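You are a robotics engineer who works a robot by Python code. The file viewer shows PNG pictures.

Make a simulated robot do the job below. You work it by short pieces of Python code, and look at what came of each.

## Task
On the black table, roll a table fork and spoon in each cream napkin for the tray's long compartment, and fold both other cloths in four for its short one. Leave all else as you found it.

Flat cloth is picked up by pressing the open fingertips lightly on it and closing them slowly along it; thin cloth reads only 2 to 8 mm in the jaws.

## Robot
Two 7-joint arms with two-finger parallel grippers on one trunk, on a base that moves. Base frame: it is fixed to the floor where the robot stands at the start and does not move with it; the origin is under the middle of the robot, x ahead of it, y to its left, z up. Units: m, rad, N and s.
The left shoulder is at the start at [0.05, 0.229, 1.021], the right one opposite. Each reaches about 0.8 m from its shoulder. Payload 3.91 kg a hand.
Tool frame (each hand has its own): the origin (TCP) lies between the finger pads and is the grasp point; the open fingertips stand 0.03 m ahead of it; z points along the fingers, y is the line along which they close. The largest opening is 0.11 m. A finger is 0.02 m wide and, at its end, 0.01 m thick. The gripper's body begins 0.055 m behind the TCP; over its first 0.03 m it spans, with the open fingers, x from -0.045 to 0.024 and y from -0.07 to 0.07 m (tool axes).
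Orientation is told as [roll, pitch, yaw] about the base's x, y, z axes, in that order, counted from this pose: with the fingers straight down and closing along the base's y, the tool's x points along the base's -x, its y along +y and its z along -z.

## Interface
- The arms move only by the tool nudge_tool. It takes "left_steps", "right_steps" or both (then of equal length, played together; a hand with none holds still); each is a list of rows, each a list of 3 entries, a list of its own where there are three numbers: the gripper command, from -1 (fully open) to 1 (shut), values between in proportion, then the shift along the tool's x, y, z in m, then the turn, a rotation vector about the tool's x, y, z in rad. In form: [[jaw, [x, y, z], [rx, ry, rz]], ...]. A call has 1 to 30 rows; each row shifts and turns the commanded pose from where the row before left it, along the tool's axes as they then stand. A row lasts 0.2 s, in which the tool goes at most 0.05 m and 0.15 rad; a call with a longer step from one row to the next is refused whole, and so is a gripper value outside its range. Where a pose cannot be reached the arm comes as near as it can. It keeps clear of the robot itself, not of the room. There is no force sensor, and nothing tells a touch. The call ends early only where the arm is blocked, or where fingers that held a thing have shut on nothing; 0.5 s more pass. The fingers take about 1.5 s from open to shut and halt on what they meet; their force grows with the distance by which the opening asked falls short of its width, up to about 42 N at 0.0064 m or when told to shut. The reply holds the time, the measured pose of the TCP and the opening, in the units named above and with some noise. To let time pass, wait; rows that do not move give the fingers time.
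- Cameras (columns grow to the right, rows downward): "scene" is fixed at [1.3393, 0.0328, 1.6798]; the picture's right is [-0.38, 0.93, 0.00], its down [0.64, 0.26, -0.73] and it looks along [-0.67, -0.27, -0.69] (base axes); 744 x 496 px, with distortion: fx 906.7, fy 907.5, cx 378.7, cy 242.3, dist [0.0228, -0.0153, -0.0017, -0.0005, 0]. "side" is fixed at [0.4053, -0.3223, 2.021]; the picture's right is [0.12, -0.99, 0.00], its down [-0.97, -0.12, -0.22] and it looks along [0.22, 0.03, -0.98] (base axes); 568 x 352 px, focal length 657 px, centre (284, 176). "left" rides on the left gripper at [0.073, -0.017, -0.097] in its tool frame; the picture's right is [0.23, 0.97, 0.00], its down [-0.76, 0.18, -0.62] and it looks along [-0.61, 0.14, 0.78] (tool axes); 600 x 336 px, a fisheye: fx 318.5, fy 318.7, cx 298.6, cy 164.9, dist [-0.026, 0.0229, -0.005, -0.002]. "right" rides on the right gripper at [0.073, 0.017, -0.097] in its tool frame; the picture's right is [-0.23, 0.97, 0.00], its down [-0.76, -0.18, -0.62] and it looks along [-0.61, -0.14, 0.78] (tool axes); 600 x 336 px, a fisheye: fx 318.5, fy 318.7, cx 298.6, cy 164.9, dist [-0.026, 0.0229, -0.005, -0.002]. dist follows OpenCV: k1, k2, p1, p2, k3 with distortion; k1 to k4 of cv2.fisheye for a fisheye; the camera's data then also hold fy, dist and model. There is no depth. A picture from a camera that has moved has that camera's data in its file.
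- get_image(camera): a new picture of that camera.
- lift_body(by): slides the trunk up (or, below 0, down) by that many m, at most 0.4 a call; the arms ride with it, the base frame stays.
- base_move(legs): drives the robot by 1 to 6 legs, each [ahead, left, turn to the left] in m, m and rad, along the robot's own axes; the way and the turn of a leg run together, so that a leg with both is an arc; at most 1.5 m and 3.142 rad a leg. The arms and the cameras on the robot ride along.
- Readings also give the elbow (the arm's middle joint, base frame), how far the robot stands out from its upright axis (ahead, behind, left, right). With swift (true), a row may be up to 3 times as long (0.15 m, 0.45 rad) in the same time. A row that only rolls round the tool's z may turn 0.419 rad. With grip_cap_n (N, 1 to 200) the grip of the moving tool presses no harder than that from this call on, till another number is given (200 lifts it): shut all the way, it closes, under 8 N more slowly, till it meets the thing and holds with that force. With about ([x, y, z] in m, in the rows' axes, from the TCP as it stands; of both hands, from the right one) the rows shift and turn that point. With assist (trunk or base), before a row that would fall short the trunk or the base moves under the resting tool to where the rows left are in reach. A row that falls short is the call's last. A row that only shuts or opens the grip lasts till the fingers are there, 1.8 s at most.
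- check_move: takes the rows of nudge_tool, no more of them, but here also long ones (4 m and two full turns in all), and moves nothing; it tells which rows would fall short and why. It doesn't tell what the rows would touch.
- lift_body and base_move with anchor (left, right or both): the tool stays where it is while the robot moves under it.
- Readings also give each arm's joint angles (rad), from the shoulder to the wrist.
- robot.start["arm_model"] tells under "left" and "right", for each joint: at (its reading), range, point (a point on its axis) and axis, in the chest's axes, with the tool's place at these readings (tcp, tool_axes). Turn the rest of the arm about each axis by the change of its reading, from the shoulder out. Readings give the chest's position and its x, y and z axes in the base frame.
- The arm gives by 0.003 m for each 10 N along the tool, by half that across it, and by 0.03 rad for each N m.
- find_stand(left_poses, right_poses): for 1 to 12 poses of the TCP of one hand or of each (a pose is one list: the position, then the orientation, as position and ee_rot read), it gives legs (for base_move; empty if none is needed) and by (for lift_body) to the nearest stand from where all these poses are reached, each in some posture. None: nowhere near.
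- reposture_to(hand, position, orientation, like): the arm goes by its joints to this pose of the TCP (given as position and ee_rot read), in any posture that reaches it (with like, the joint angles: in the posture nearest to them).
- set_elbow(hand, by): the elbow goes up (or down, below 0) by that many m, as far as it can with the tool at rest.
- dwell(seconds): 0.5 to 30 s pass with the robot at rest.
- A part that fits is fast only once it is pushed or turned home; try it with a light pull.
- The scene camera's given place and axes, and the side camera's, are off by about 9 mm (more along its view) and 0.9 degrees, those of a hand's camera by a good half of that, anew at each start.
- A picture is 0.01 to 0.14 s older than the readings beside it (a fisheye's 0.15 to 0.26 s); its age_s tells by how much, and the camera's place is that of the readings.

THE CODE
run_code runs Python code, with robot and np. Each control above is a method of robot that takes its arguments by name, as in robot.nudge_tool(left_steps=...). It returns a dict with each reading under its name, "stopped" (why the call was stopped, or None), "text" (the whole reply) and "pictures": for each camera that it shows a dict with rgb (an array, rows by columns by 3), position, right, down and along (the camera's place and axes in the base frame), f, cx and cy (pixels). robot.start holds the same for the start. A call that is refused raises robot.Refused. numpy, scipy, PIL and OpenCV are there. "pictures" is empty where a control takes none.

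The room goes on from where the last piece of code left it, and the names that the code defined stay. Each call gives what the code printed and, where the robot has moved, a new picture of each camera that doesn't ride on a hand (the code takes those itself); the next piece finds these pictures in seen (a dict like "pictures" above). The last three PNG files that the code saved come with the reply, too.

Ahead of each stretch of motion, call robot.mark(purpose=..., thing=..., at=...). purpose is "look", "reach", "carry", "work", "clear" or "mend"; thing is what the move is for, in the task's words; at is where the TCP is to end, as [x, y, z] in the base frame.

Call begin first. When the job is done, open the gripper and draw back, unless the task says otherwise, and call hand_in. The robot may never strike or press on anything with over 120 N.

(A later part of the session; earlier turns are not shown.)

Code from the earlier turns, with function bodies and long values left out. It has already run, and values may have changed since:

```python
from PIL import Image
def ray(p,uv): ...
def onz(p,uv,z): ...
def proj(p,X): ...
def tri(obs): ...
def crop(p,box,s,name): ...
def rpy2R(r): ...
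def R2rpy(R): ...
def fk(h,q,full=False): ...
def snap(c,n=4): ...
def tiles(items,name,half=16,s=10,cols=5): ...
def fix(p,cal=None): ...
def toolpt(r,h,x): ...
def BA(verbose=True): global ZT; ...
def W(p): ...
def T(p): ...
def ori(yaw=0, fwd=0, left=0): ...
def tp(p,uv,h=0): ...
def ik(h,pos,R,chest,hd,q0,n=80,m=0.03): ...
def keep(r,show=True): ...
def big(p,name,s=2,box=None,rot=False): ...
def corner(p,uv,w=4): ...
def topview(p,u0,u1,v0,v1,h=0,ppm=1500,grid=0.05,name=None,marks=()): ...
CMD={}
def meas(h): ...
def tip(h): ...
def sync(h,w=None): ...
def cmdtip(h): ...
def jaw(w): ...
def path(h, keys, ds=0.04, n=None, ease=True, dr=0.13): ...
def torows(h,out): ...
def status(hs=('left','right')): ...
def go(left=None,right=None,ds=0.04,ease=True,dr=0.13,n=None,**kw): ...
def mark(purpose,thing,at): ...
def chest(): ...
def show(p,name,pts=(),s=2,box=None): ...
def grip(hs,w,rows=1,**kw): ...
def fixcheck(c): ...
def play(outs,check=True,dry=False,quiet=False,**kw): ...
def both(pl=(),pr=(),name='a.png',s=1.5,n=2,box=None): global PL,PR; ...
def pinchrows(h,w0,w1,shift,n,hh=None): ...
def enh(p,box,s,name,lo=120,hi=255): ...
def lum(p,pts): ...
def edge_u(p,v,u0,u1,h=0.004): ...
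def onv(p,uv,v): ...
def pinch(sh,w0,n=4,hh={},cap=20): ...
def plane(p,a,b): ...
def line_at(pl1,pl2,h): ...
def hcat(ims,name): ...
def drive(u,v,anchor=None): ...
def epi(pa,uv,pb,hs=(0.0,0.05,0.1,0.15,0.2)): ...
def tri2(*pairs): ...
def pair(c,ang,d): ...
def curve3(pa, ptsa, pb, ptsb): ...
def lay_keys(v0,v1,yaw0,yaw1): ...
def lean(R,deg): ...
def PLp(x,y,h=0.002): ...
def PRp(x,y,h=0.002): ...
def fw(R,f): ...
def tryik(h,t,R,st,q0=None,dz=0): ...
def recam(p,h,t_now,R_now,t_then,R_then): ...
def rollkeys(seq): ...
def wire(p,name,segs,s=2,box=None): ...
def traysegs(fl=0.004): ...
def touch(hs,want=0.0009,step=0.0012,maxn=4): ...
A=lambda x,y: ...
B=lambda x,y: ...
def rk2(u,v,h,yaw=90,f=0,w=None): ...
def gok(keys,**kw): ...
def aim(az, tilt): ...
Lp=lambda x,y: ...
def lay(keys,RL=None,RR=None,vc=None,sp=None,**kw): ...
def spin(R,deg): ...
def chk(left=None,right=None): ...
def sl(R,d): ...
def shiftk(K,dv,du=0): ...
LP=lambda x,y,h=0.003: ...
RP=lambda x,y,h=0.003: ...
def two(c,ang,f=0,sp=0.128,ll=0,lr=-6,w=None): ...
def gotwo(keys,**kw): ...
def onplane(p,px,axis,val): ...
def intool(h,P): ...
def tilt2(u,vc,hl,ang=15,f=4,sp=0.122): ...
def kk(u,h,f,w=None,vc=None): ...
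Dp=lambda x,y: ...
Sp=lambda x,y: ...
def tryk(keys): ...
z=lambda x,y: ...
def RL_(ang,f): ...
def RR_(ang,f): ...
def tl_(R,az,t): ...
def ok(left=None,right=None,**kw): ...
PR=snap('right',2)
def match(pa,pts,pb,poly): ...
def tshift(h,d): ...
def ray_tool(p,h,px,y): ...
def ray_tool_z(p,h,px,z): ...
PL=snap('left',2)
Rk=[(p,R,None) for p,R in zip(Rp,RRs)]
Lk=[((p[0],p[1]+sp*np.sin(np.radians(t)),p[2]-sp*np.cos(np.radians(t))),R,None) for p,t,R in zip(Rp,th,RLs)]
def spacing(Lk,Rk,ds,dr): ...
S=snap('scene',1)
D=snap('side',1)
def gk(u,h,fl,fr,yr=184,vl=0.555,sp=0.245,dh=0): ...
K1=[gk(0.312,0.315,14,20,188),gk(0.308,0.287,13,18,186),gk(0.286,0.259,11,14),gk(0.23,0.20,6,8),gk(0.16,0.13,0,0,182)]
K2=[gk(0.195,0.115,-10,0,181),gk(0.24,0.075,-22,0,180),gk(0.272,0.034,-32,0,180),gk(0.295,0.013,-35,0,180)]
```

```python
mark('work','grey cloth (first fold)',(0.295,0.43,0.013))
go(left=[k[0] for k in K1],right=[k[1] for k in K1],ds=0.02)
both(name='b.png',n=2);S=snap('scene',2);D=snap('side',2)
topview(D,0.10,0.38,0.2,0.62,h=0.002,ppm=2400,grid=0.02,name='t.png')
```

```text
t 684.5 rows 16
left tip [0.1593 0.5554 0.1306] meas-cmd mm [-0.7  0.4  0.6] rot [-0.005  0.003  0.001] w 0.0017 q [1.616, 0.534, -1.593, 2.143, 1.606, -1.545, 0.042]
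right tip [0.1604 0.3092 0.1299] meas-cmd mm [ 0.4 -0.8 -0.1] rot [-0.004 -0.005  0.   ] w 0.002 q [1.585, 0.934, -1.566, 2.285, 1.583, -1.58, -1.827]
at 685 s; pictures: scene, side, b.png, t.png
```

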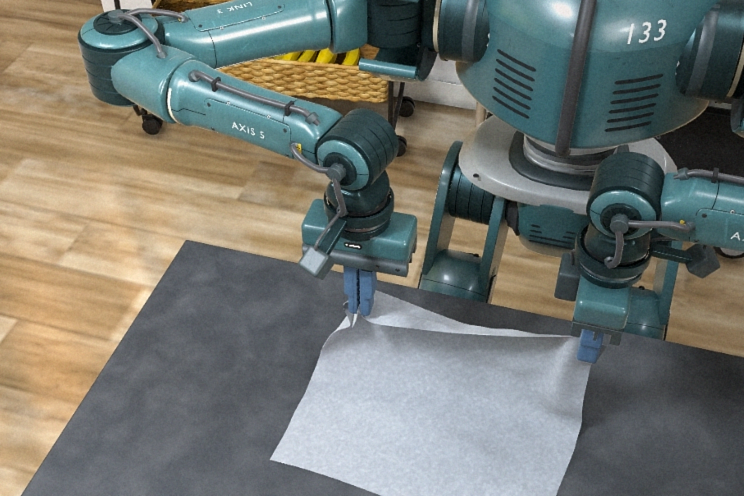

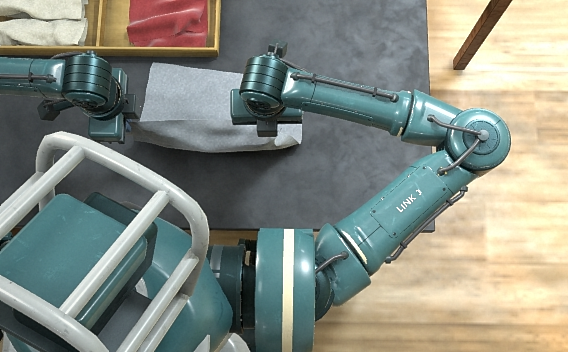

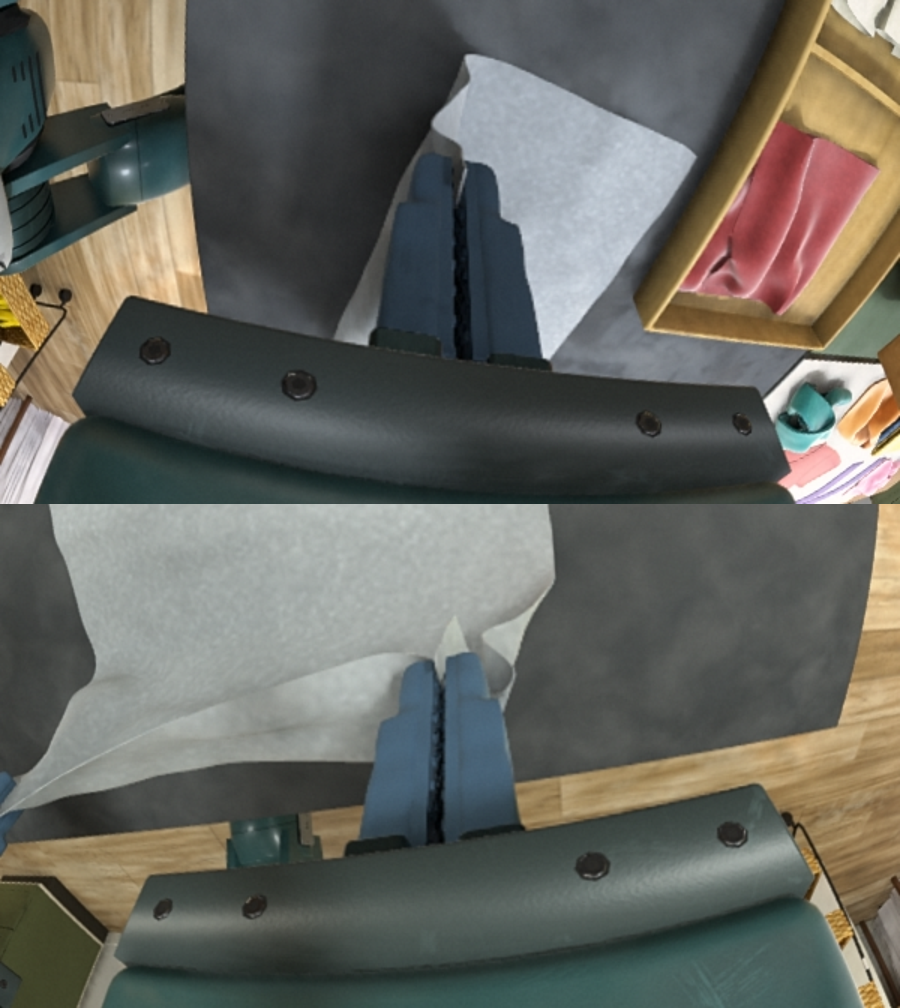

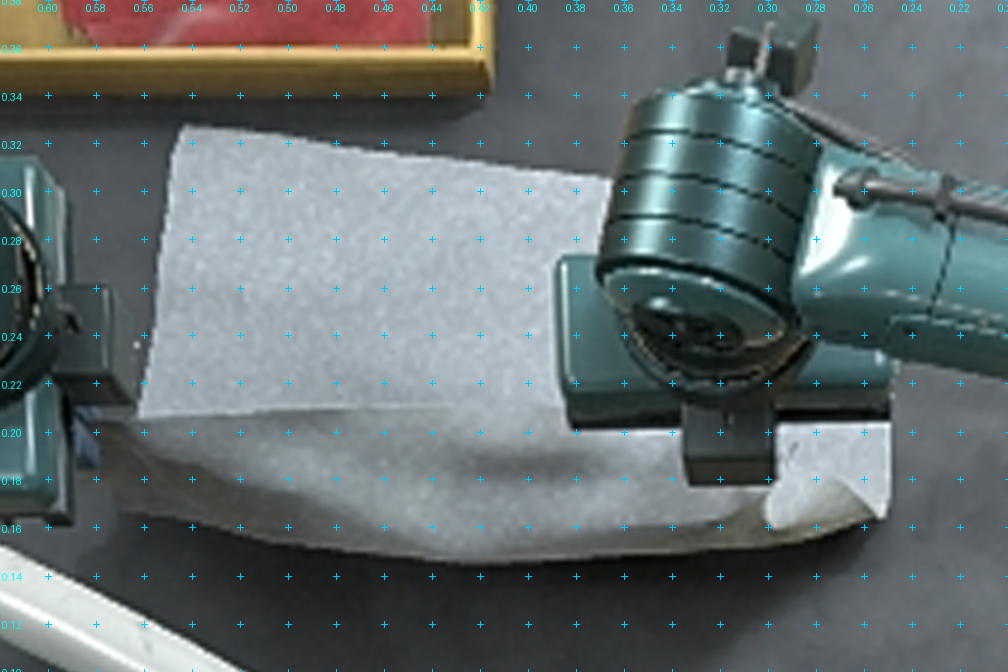

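```python
BR=tp(S,(270,460),0.002)[0];BL=PLp(696,156,0.002);print(BR,BL,np.linalg.norm(BR-BL))
print('right edge',tp(S,(300,405),0.002),PRp(554,578,0.003),'left edge',PLp(480,56,0.003))
show(S,'s.png',s=5,box=(250,250,430,480))
```

```text
[0.2997 0.2425 0.002 ] [0.3296 0.5437 0.002 ] 0.3026654415291258
right edge [[0.2208 0.2493 0.002 ]] [0.1452 0.2527 0.003 ] left edge [0.175  0.5653 0.003 ]
at 685 s; pictures: s.png
```

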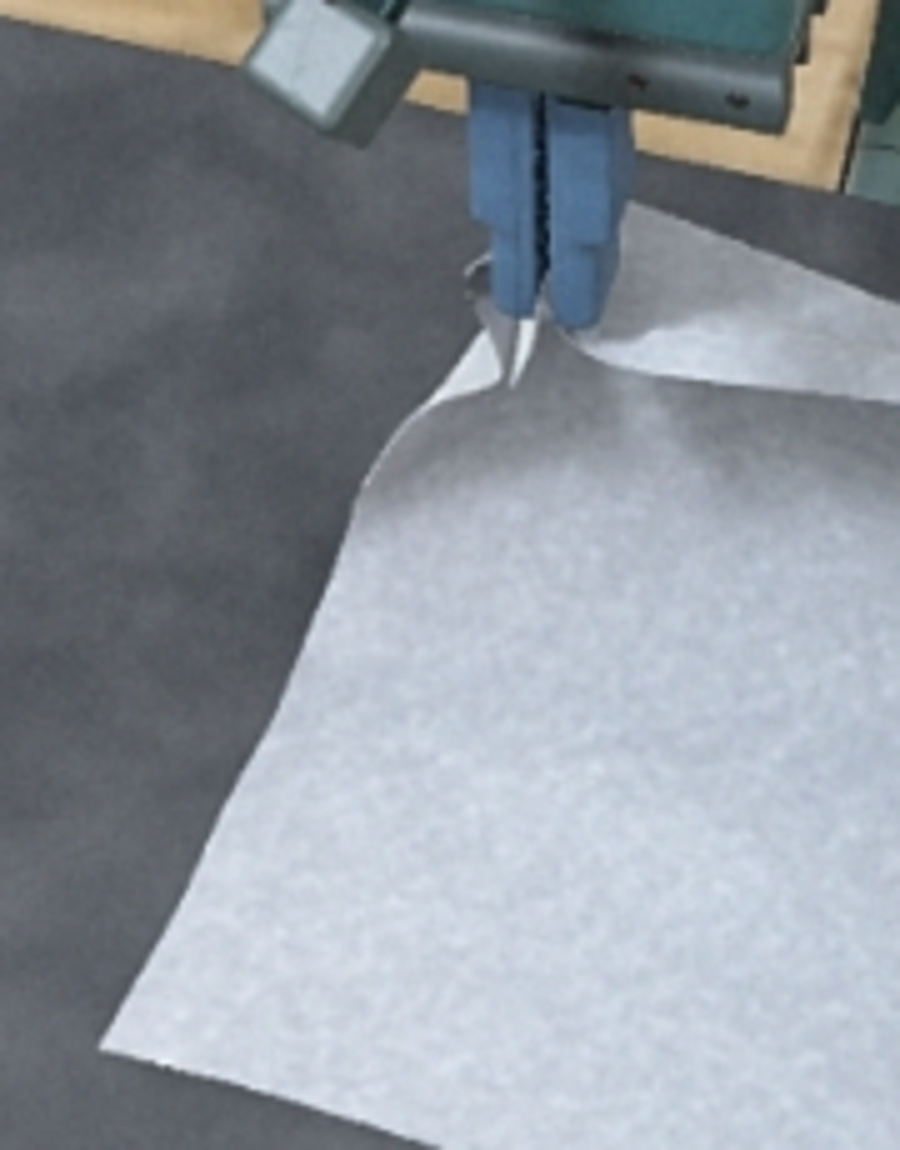

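```python
Lk=[((0.128,0.551,0.115),fw(ori(-90),3),None),((0.10,0.546,0.102),fw(ori(-90),5),None)]
Rk=[((0.147,0.307,0.122),fw(ori(181),0),None),((0.135,0.304,0.113),fw(ori(180),0),None)]
print(ok(left=Lk,right=Rk,ds=0.016))
go(left=Lk,right=Rk,ds=0.016)
both(name='b.png',n=2);S=snap('scene',2);D=snap('side',2)
topview(D,0.06,0.38,0.2,0.62,h=0.002,ppm=2400,grid=0.02,name='t.png')
```

```text
6 every row is in reach 
t 686.3 rows 6
left tip [0.0999 0.5457 0.1026] meas-cmd mm [-0.1 -0.3  0.6] rot [ 0.002  0.002 -0.001] w 0.0017 q [1.574, 0.45, -1.665, 2.36, 1.426, -1.536, 0.347]
right tip [0.1353 0.3032 0.1124] meas-cmd mm [ 0.3 -0.8 -0.6] rot [-0.006  0.002  0.   ] w 0.002 q [1.545, 0.977, -1.592, 2.372, 1.532, -1.557, -1.749]
at 686 s; pictures: scene, side, b.png, t.png
```

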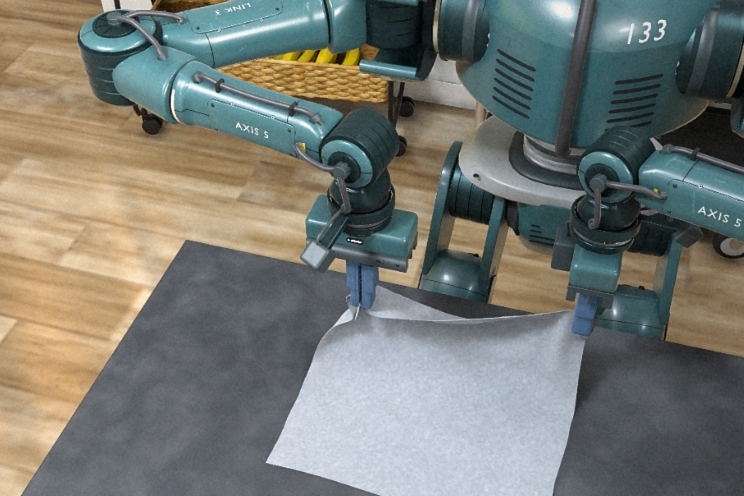

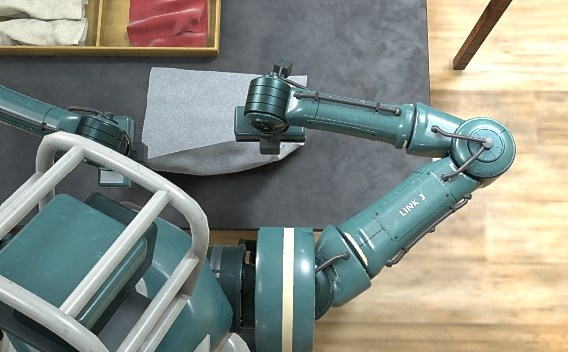

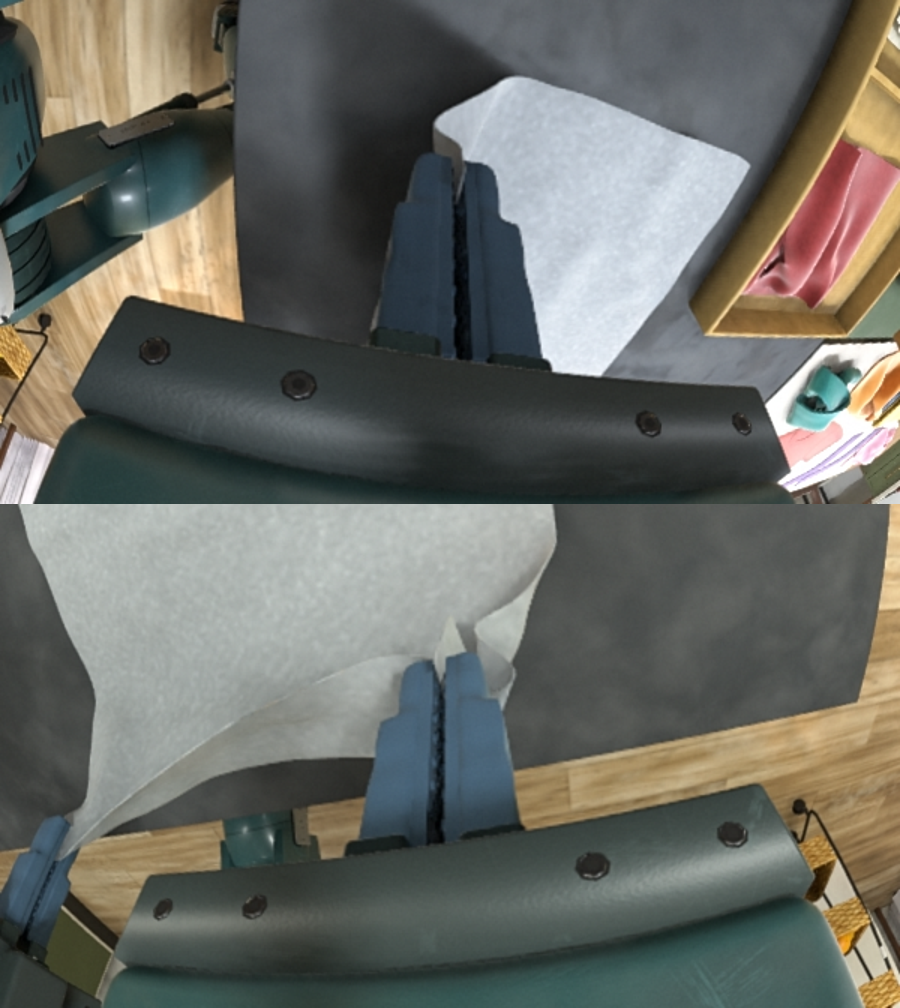

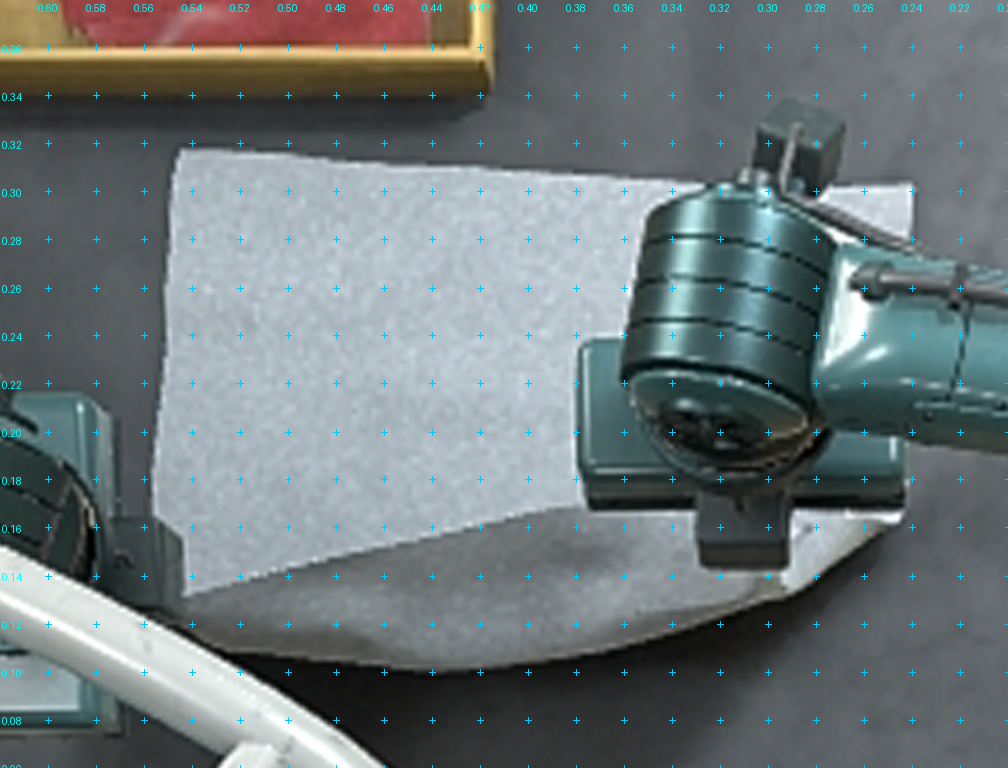

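```python
Lk=[((0.145,0.543,0.118),fw(ori(-91),0),None),((0.20,0.538,0.112),fw(ori(-92),-8),None),((0.248,0.533,0.076),fw(ori(-93),-16),None),((0.282,0.53,0.036),fw(ori(-93),-22),None)]
Rk=[((0.16,0.30,0.117),ori(179),None),((0.196,0.295,0.107),ori(178),None),((0.238,0.29,0.072),ori(177),None),((0.269,0.287,0.034),ori(177),None)]
print(spacing(Lk,Rk,0.02,0.1))
go(left=Lk,right=Rk,ds=0.02,dr=0.1)
both(name='b.png',n=2);S=snap('scene',2);D=snap('side',2)
topview(D,0.10,0.38,0.2,0.62,h=0.004,ppm=2400,grid=0.02,name='t.png')
show(S,'s.png',s=3,box=(230,300,620,496))
```

```text
[0.245 0.246 0.246 0.246 0.246 0.245 0.245 0.244 0.244 0.244 0.243 0.243]
t 689.3 rows 12
left tip [0.281  0.5303 0.0359] meas-cmd mm [-1.   0.3 -0.1] rot [-0.003  0.003 -0.004] w 0.0017 q [1.391, 0.209, -1.632, 1.148, 1.765, -1.635, -0.686]
right tip [0.27   0.2865 0.0338] meas-cmd mm [ 1.  -0.5 -0.2] rot [ 0.     0.    -0.001] w 0.002 q [1.419, 0.815, -1.67, 1.813, 1.417, -1.393, -2.075]
at 689 s; pictures: scene, side, b.png, t.png, s.png
```

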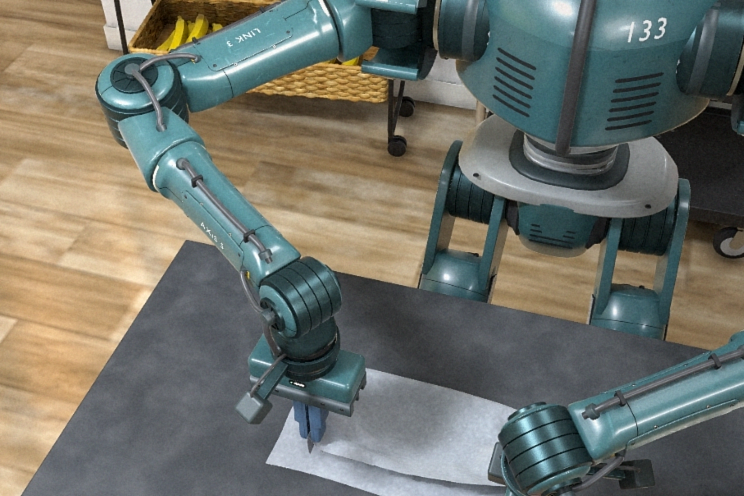

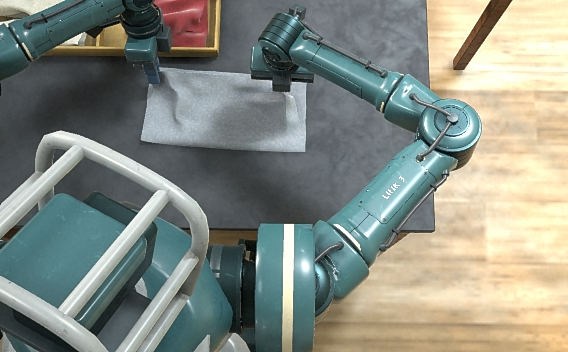

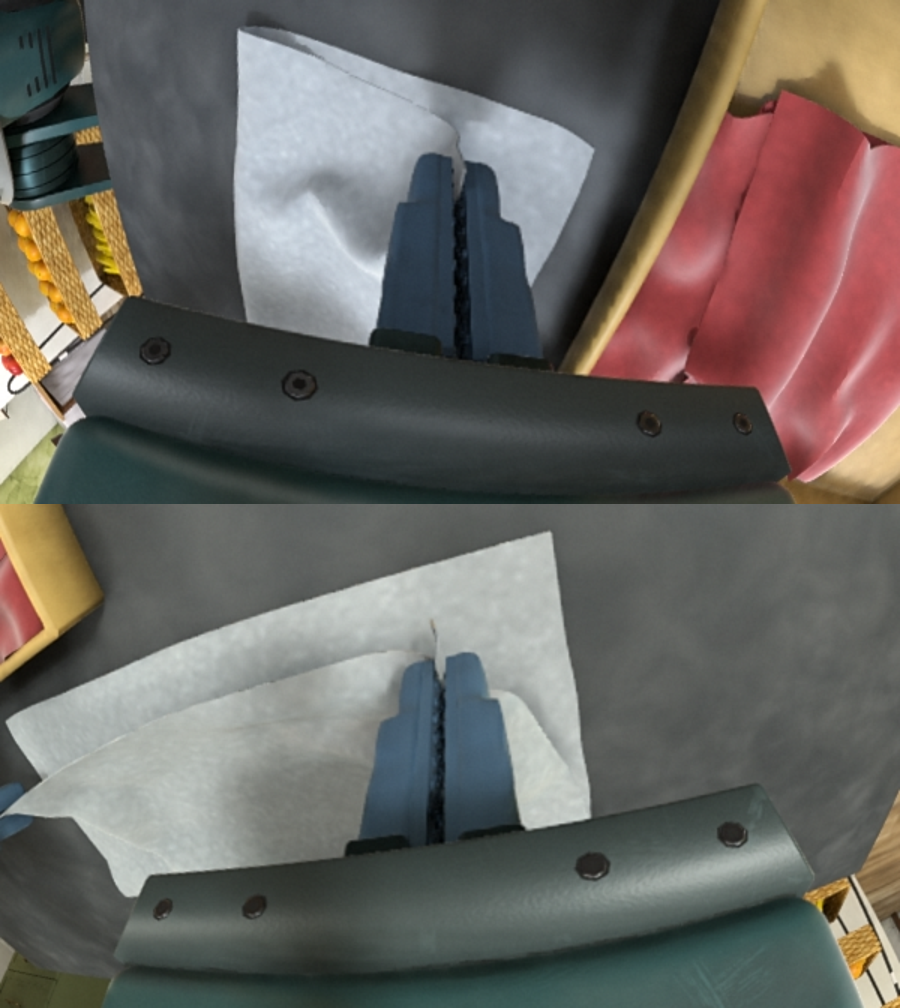

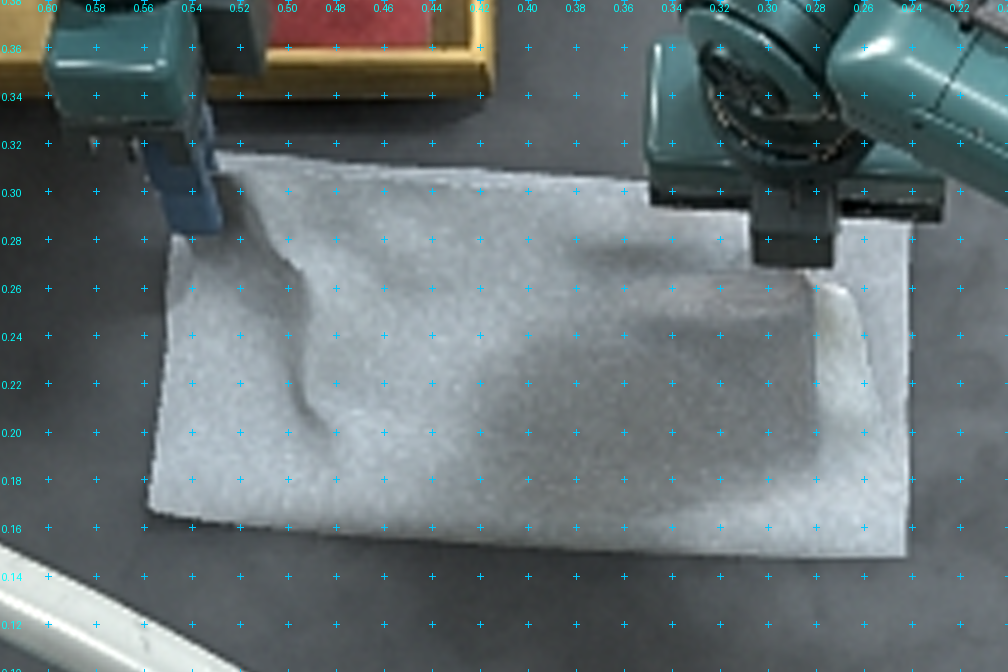

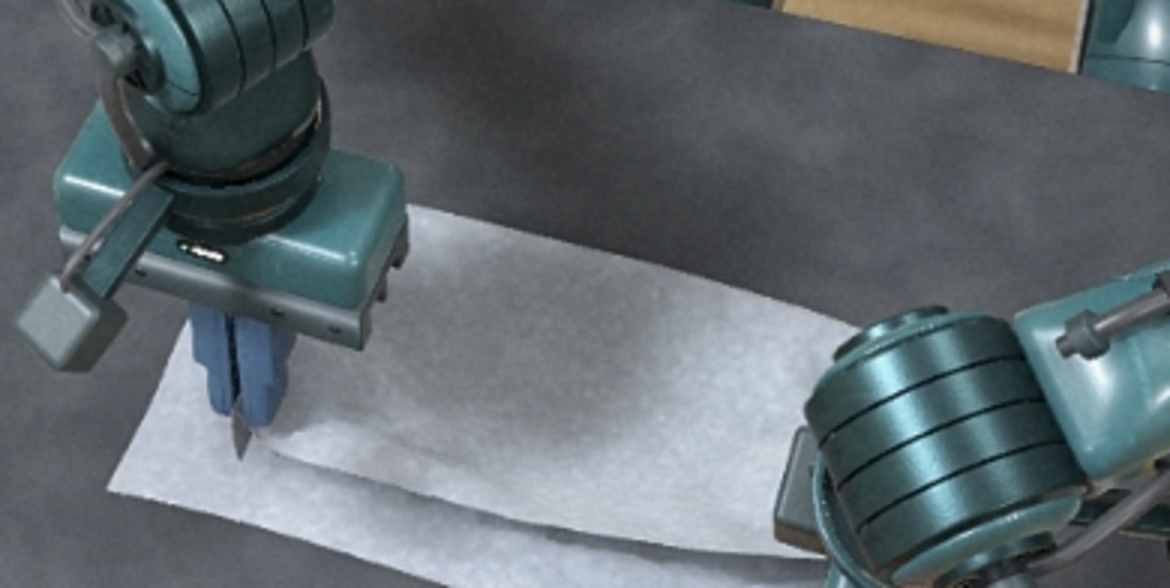

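```python
PR=snap('right',4);S=snap('scene',4)
show(PR,'r.png',s=6,box=(230,40,400,220));show(S,'s.png',s=9,box=(265,390,365,480))
print(tri2((PR,(433/1.5,(621-504)/1.5)),(S,(310.3,453))),tri2((PR,(422/1.5,(650-504)/1.5)),(S,(316,444))))
```

```text
(array([0.2868, 0.2873, 0.0182]), [0.0015, 0.0015]) (array([0.282 , 0.2922, 0.0295]), [0.0005, 0.0005])
at 689 s; pictures: r.png, s.png
```

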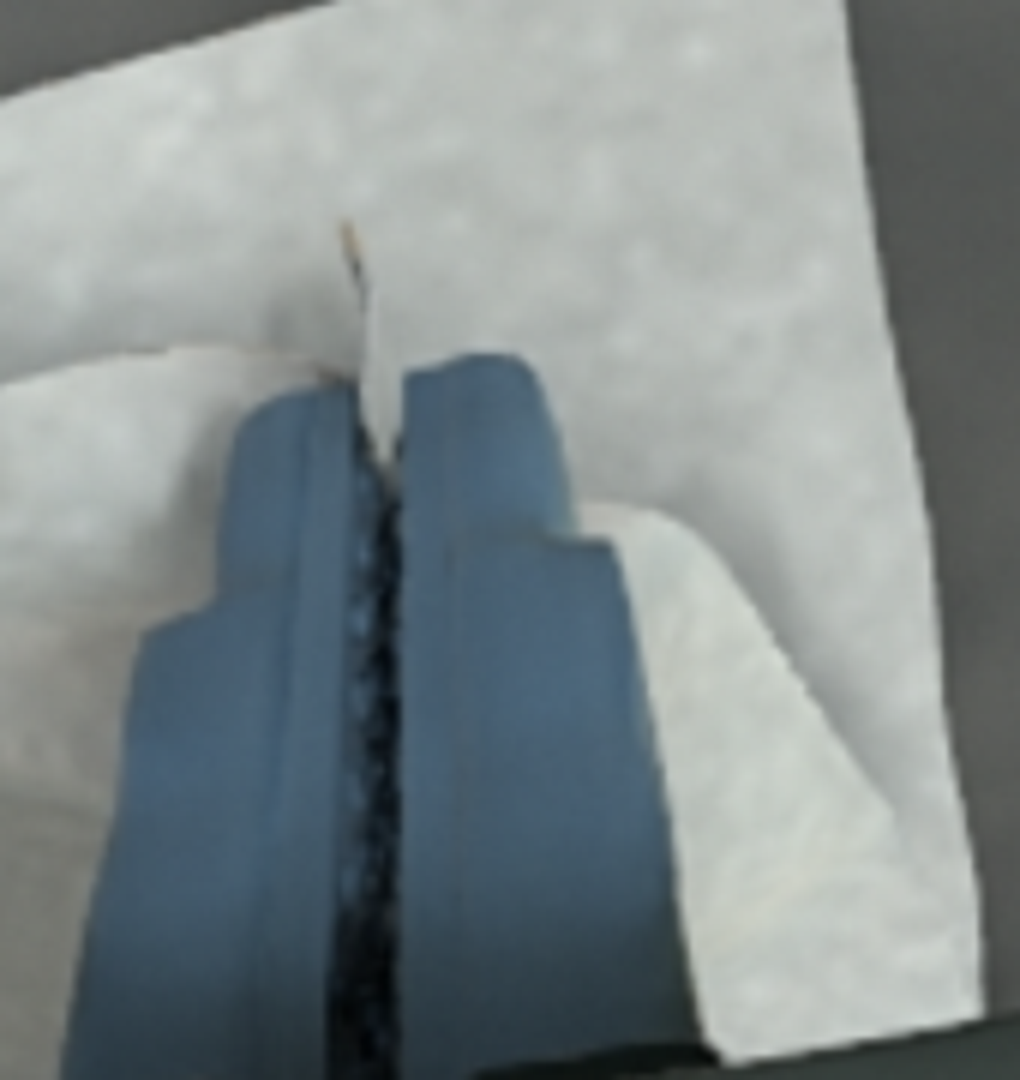

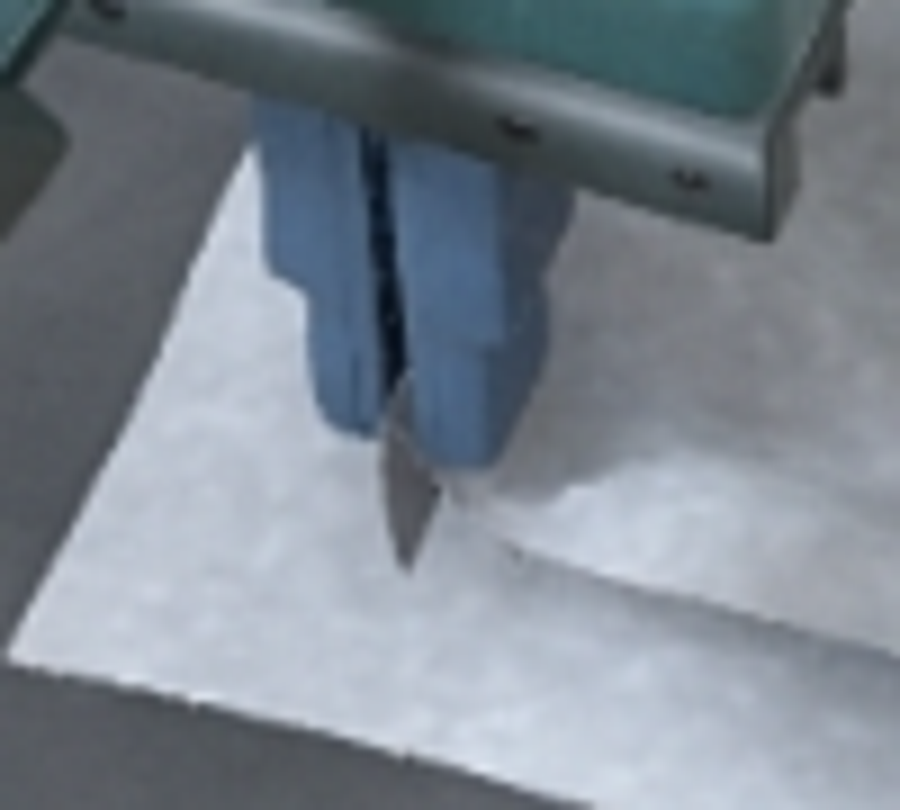

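```python
Lk=[((0.292,0.529,0.026),fw(ori(-93),-22),None),((0.299,0.528,0.018),fw(ori(-93),-22),None),((0.303,0.528,0.013),fw(ori(-93),-22),None)]
Rk=[((0.279,0.286,0.024),tl_(ori(177),-93,22),None),((0.285,0.285,0.014),tl_(ori(177),-93,24),None),((0.288,0.287,0.009),tl_(ori(177),-93,10),None)]
go(left=Lk,right=Rk,ds=0.02,dr=0.11)
both(name='b.png',n=2);S=snap('scene',3);D=snap('side',2)
show(PR,'r.png',s=6,box=(230,40,400,220));show(S,'s.png',s=6,box=(245,380,405,496))
```

```text
t 691.5 rows 8
left tip [0.3028 0.5279 0.0134] meas-cmd mm [-0.2 -0.1  0.4] rot [-0.003 -0.001 -0.004] w 0.0017 q [1.356, 0.131, -1.639, 0.965, 1.737, -1.627, -0.791]
right tip [0.289  0.286  0.0088] meas-cmd mm [ 1.  -1.  -0.2] rot [-0.006 -0.002 -0.003] w 0.002 q [1.401, 0.658, -1.726, 1.67, 1.325, -1.489, -2.035]
at 692 s; pictures: scene, side, b.png, r.png, s.png
```

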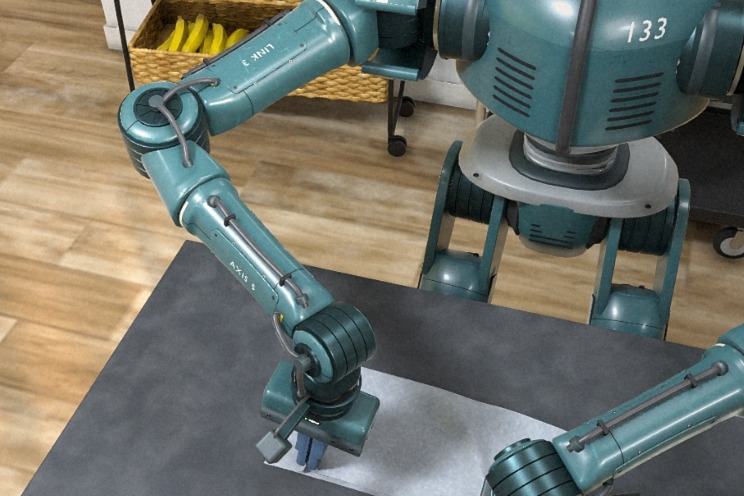

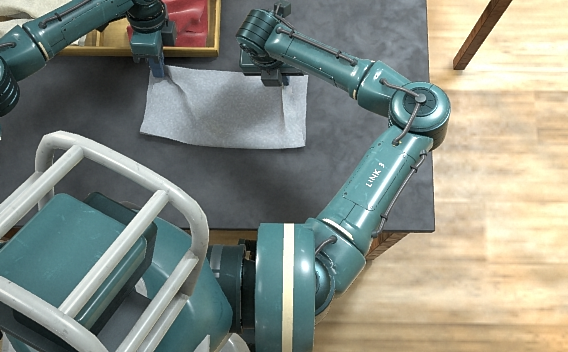

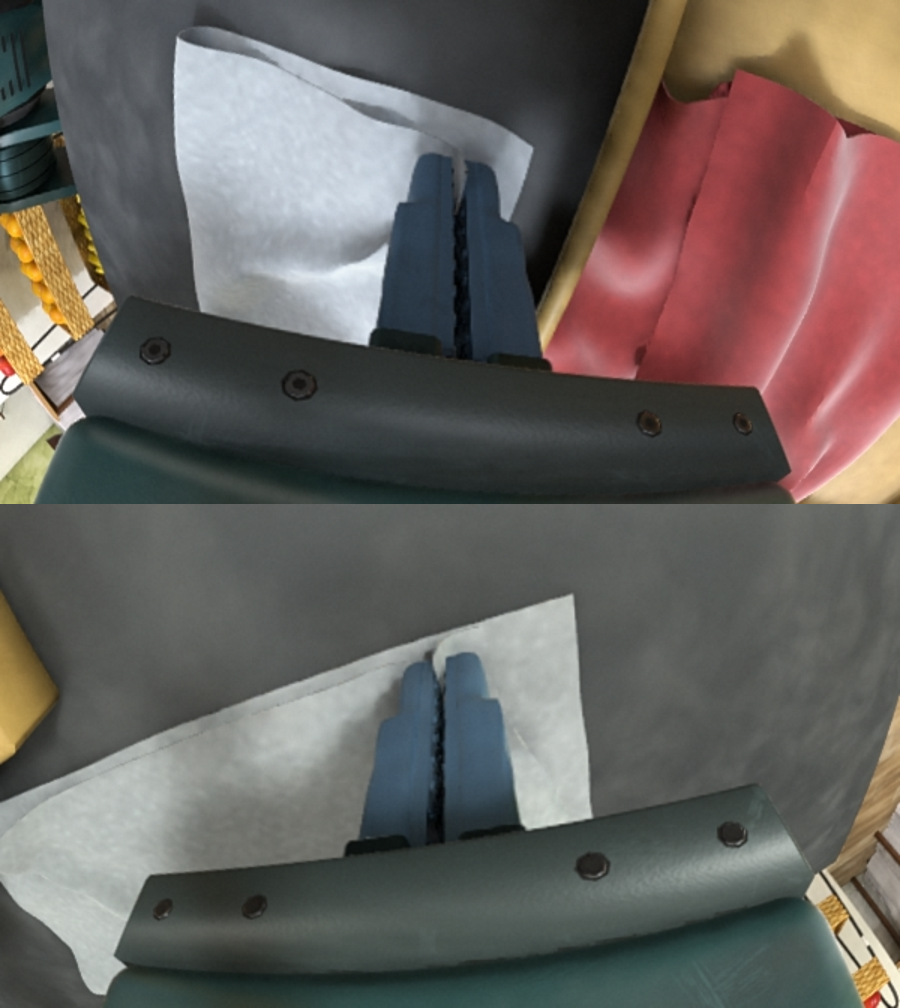

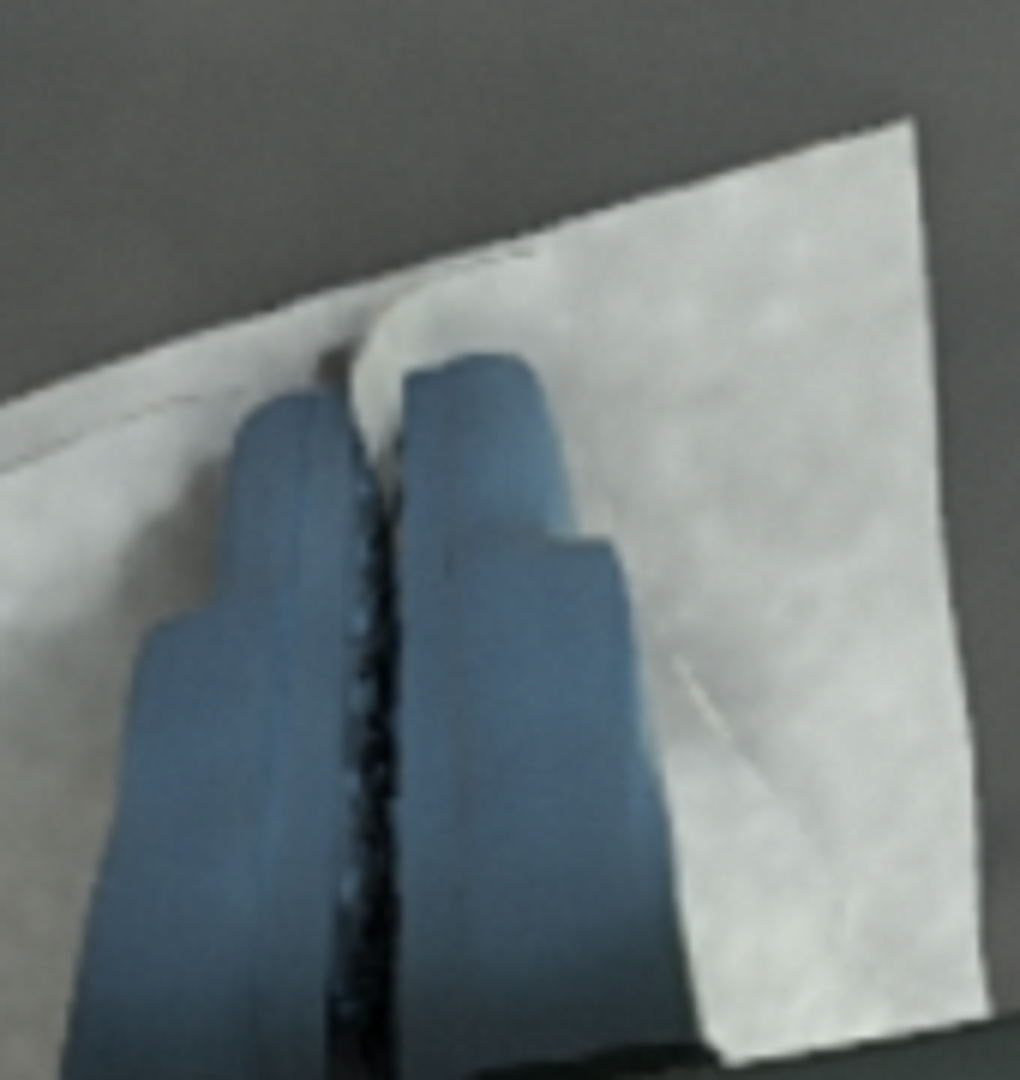

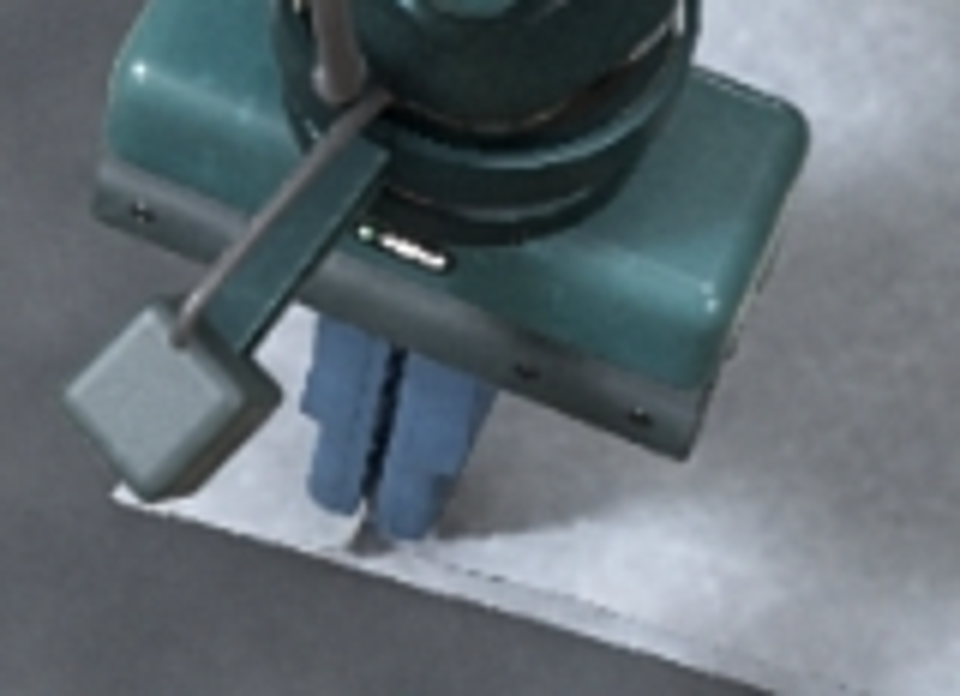

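```python
print('fold',PLp(177,38,0.01),'BL',PLp(532,147,0.003),'BR',PRp(573,595,0.002))
mark('clear','grey cloth',(0.3,0.4,0.06))
outs={'left':[],'right':[]};tl=cmdtip('left');tr=cmdtip('right');n=6
for i in range(1,n+1):
    a=i/n
    R=tl_(ori(177),-93,10*max(0,1-2.5*a));t=tr+np.array([-0.001,-0.015,0])*a;t[2]=0.009-0.002*min(1,2.5*a)
    outs['right'].append((W(t)-0.03*R[:,2],R,0.002+0.030*a))
    R=CMD['left'][1];t=tl+np.array([0.001,0.002,0.003])*a
    outs['left'].append((W(t)-0.03*R[:,2],R,0.016 if i>=2 else 0.0))
play(outs)
go(left=[((0.309,0.53,0.04),fw(ori(-93),-18),None),((0.305,0.535,0.075),fw(ori(-95),-8),0.03)],right=[((0.287,0.272,0.03),None,None),((0.28,0.28,0.075),ori(170),0.04)],n=5)
both(name='b.png',n=2);S=snap('scene',2);D=snap('side',3)
topview(D,0.10,0.38,0.2,0.62,h=0.004,ppm=2400,grid=0.02,name='t.png')
```

```text
fold [0.1764 0.5534 0.01  ] BL [0.323  0.5452 0.003 ] BR [0.3022 0.2392 0.002 ]
t 693.0 rows 6
left tip [0.3028 0.5298 0.0165] meas-cmd mm [-1.2 -0.2  0.5] rot [-0.003 -0.001 -0.004] w 0.0158 q [1.361, 0.138, -1.635, 0.976, 1.737, -1.63, -0.787]
right tip [0.2883 0.2715 0.0071] meas-cmd mm [ 1.3 -0.5  0.1] rot [-0.    -0.002 -0.001] w 0.032 q [1.358, 0.805, -1.662, 1.709, 1.386, -1.349, -2.159]
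t 694.6 rows 5
left tip [0.3041 0.5346 0.0753] meas-cmd mm [-0.9 -0.4  0.3] rot [ 0.003 -0.     0.001] w 0.0304 q [1.503, 0.297, -1.639, 1.37, 1.648, -1.541, -0.585]
right tip [0.2807 0.2793 0.0757] meas-cmd mm [ 0.7 -0.7  0.7] rot [-0.001 -0.005 -0.002] w 0.0399 q [1.487, 0.831, -1.62, 1.805, 1.485, -1.473, -1.988]
at 695 s; pictures: scene, side, b.png, t.png
```

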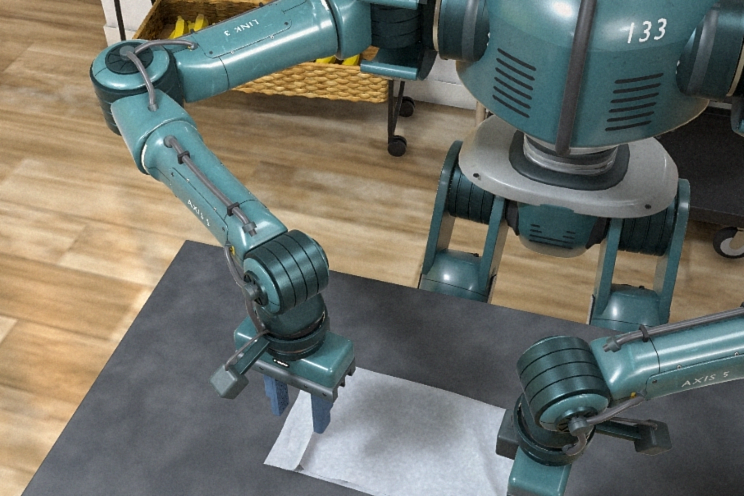

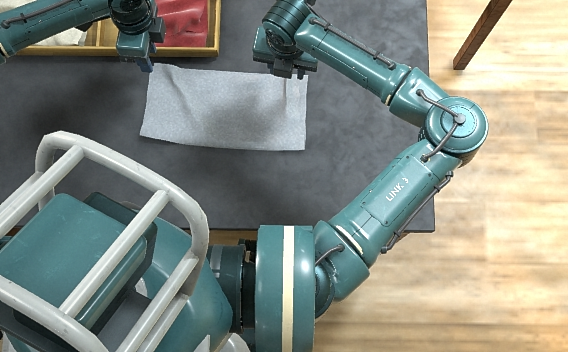

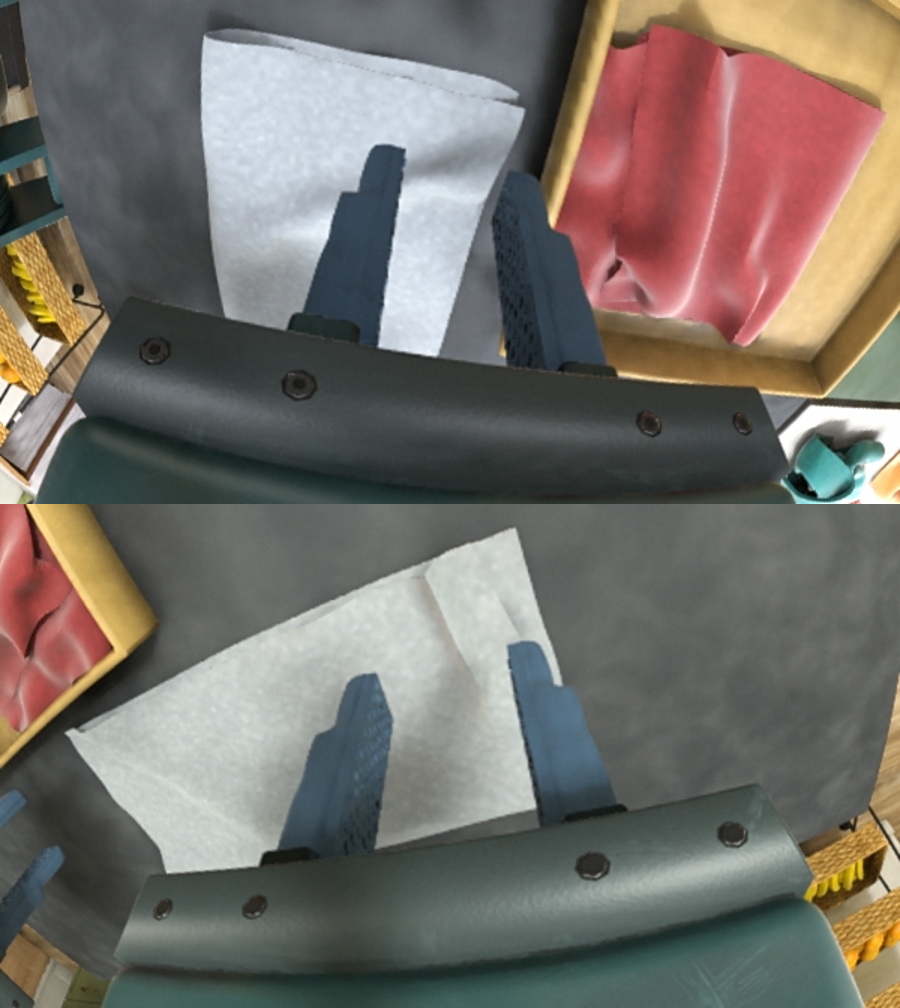

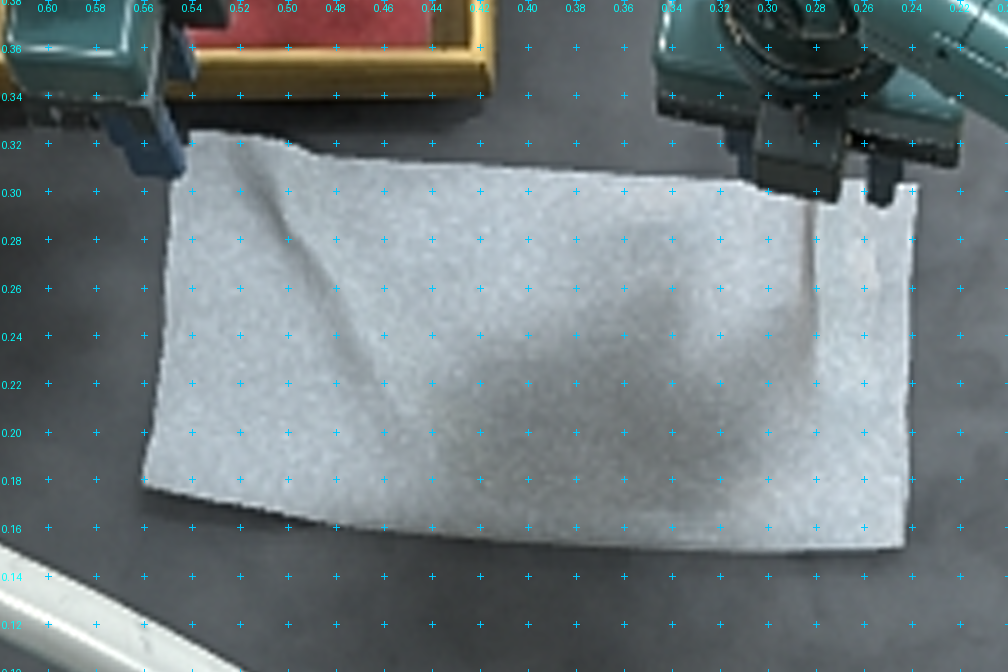

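```python
print('right end:',ok(left=[((0.21,0.40,0.09),ori(-45),0.05),((0.166,0.277,0.04),ori(0),0.05),((0.166,0.277,0.004),ori(0),0.05)],right=[((0.289,0.276,0.07),ori(175),0.05),((0.289,0.274,0.04),ori(180),0.05),((0.289,0.274,0.004),ori(180),0.05)]))
print('left end:',ok(left=[((0.31,0.55,0.09),ori(-135),0.05),((0.311,0.51,0.04),ori(-185),0.05),((0.311,0.51,0.004),ori(-185),0.05)],right=[((0.19,0.36,0.09),ori(85),0.05),((0.19,0.52,0.04),ori(-5),0.05),((0.19,0.52,0.004),ori(-5),0.05)]))
PR=snap('right',4)
topview(PR,0.14,0.33,0.21,0.36,h=0.004,ppm=4500,grid=0.01,name='t.png')
```

```text
right end: 15 every row is in reach 
left end: 26 every row is in reach
at 695 s; pictures: scene, side, t.png
```

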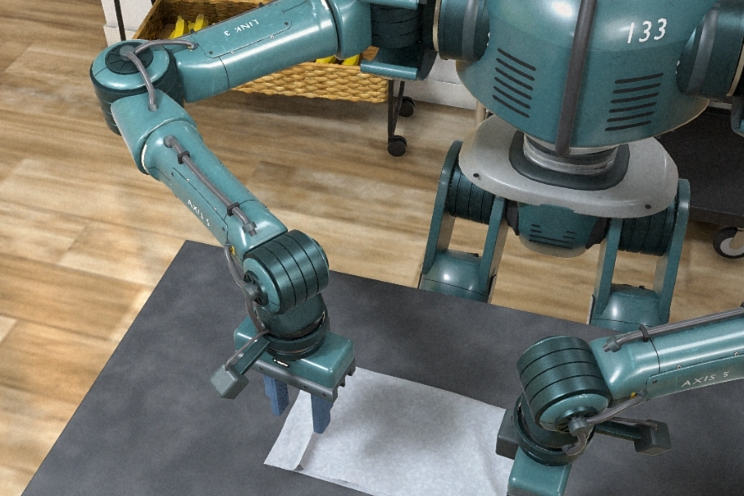

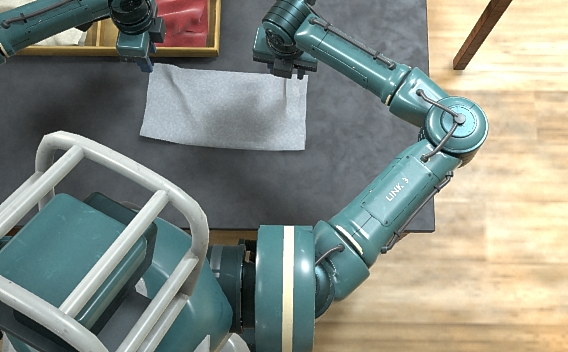

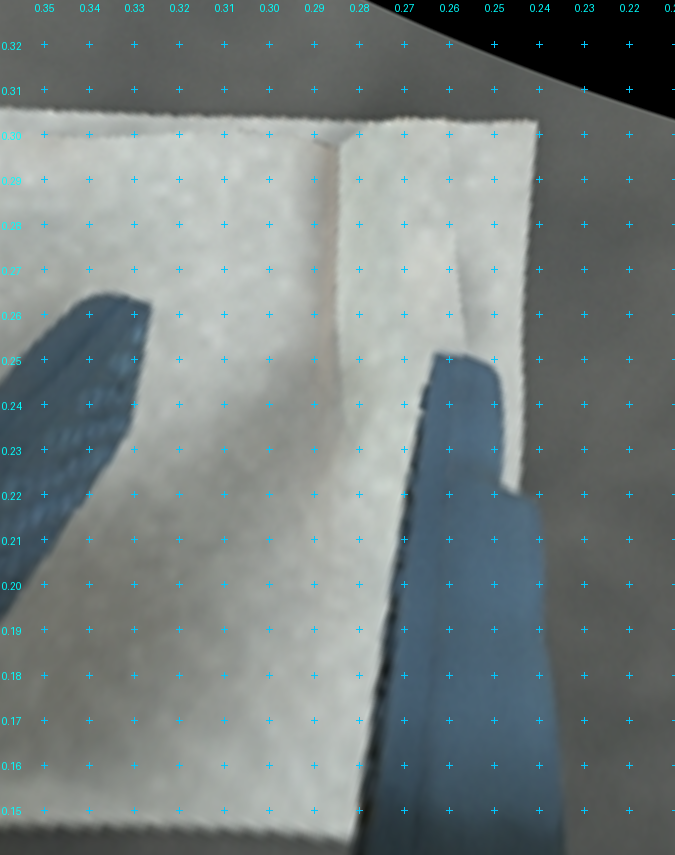

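```python
mark('reach','grey cloth (both corners of its short end)',(0.227,0.287,0.004))
Lk=[((0.215,0.42,0.085),ori(-48),0.044),((0.161,0.293,0.03),ori(-2),0.044)]
Rk=[((0.29,0.283,0.07),ori(174),0.044),((0.293,0.286,0.03),ori(178),0.044)]
print(ok(left=Lk,right=Rk,ds=0.035))
go(left=Lk,right=Rk,ds=0.035)
both(name='b.png',n=3)
a=topview(PL,0.13,0.22,0.22,0.35,h=0.004,ppm=5000,grid=0.01);b=topview(PR,0.24,0.33,0.22,0.35,h=0.004,ppm=5000,grid=0.01)
c=Image.new('RGB',(a.width,a.height*2));c.paste(b,(0,0));c.paste(a,(0,a.height));c.save('t.png')
```

```text
14 every row is in reach 
t 697.8 rows 14
left tip [0.1592 0.2934 0.0306] meas-cmd mm [-1.8  0.4  0.6] rot [-0.002  0.005 -0.004] w 0.0442 q [1.414, -0.354, -1.738, 1.241, 1.473, -1.415, 1.58]
right tip [0.2943 0.2849 0.0295] meas-cmd mm [ 1.3 -1.1 -0.5] rot [ 0.     0.    -0.004] w 0.0429 q [1.415, 0.77, -1.665, 1.703, 1.431, -1.386, -2.155]
at 698 s; pictures: scene, side, b.png, t.png
```

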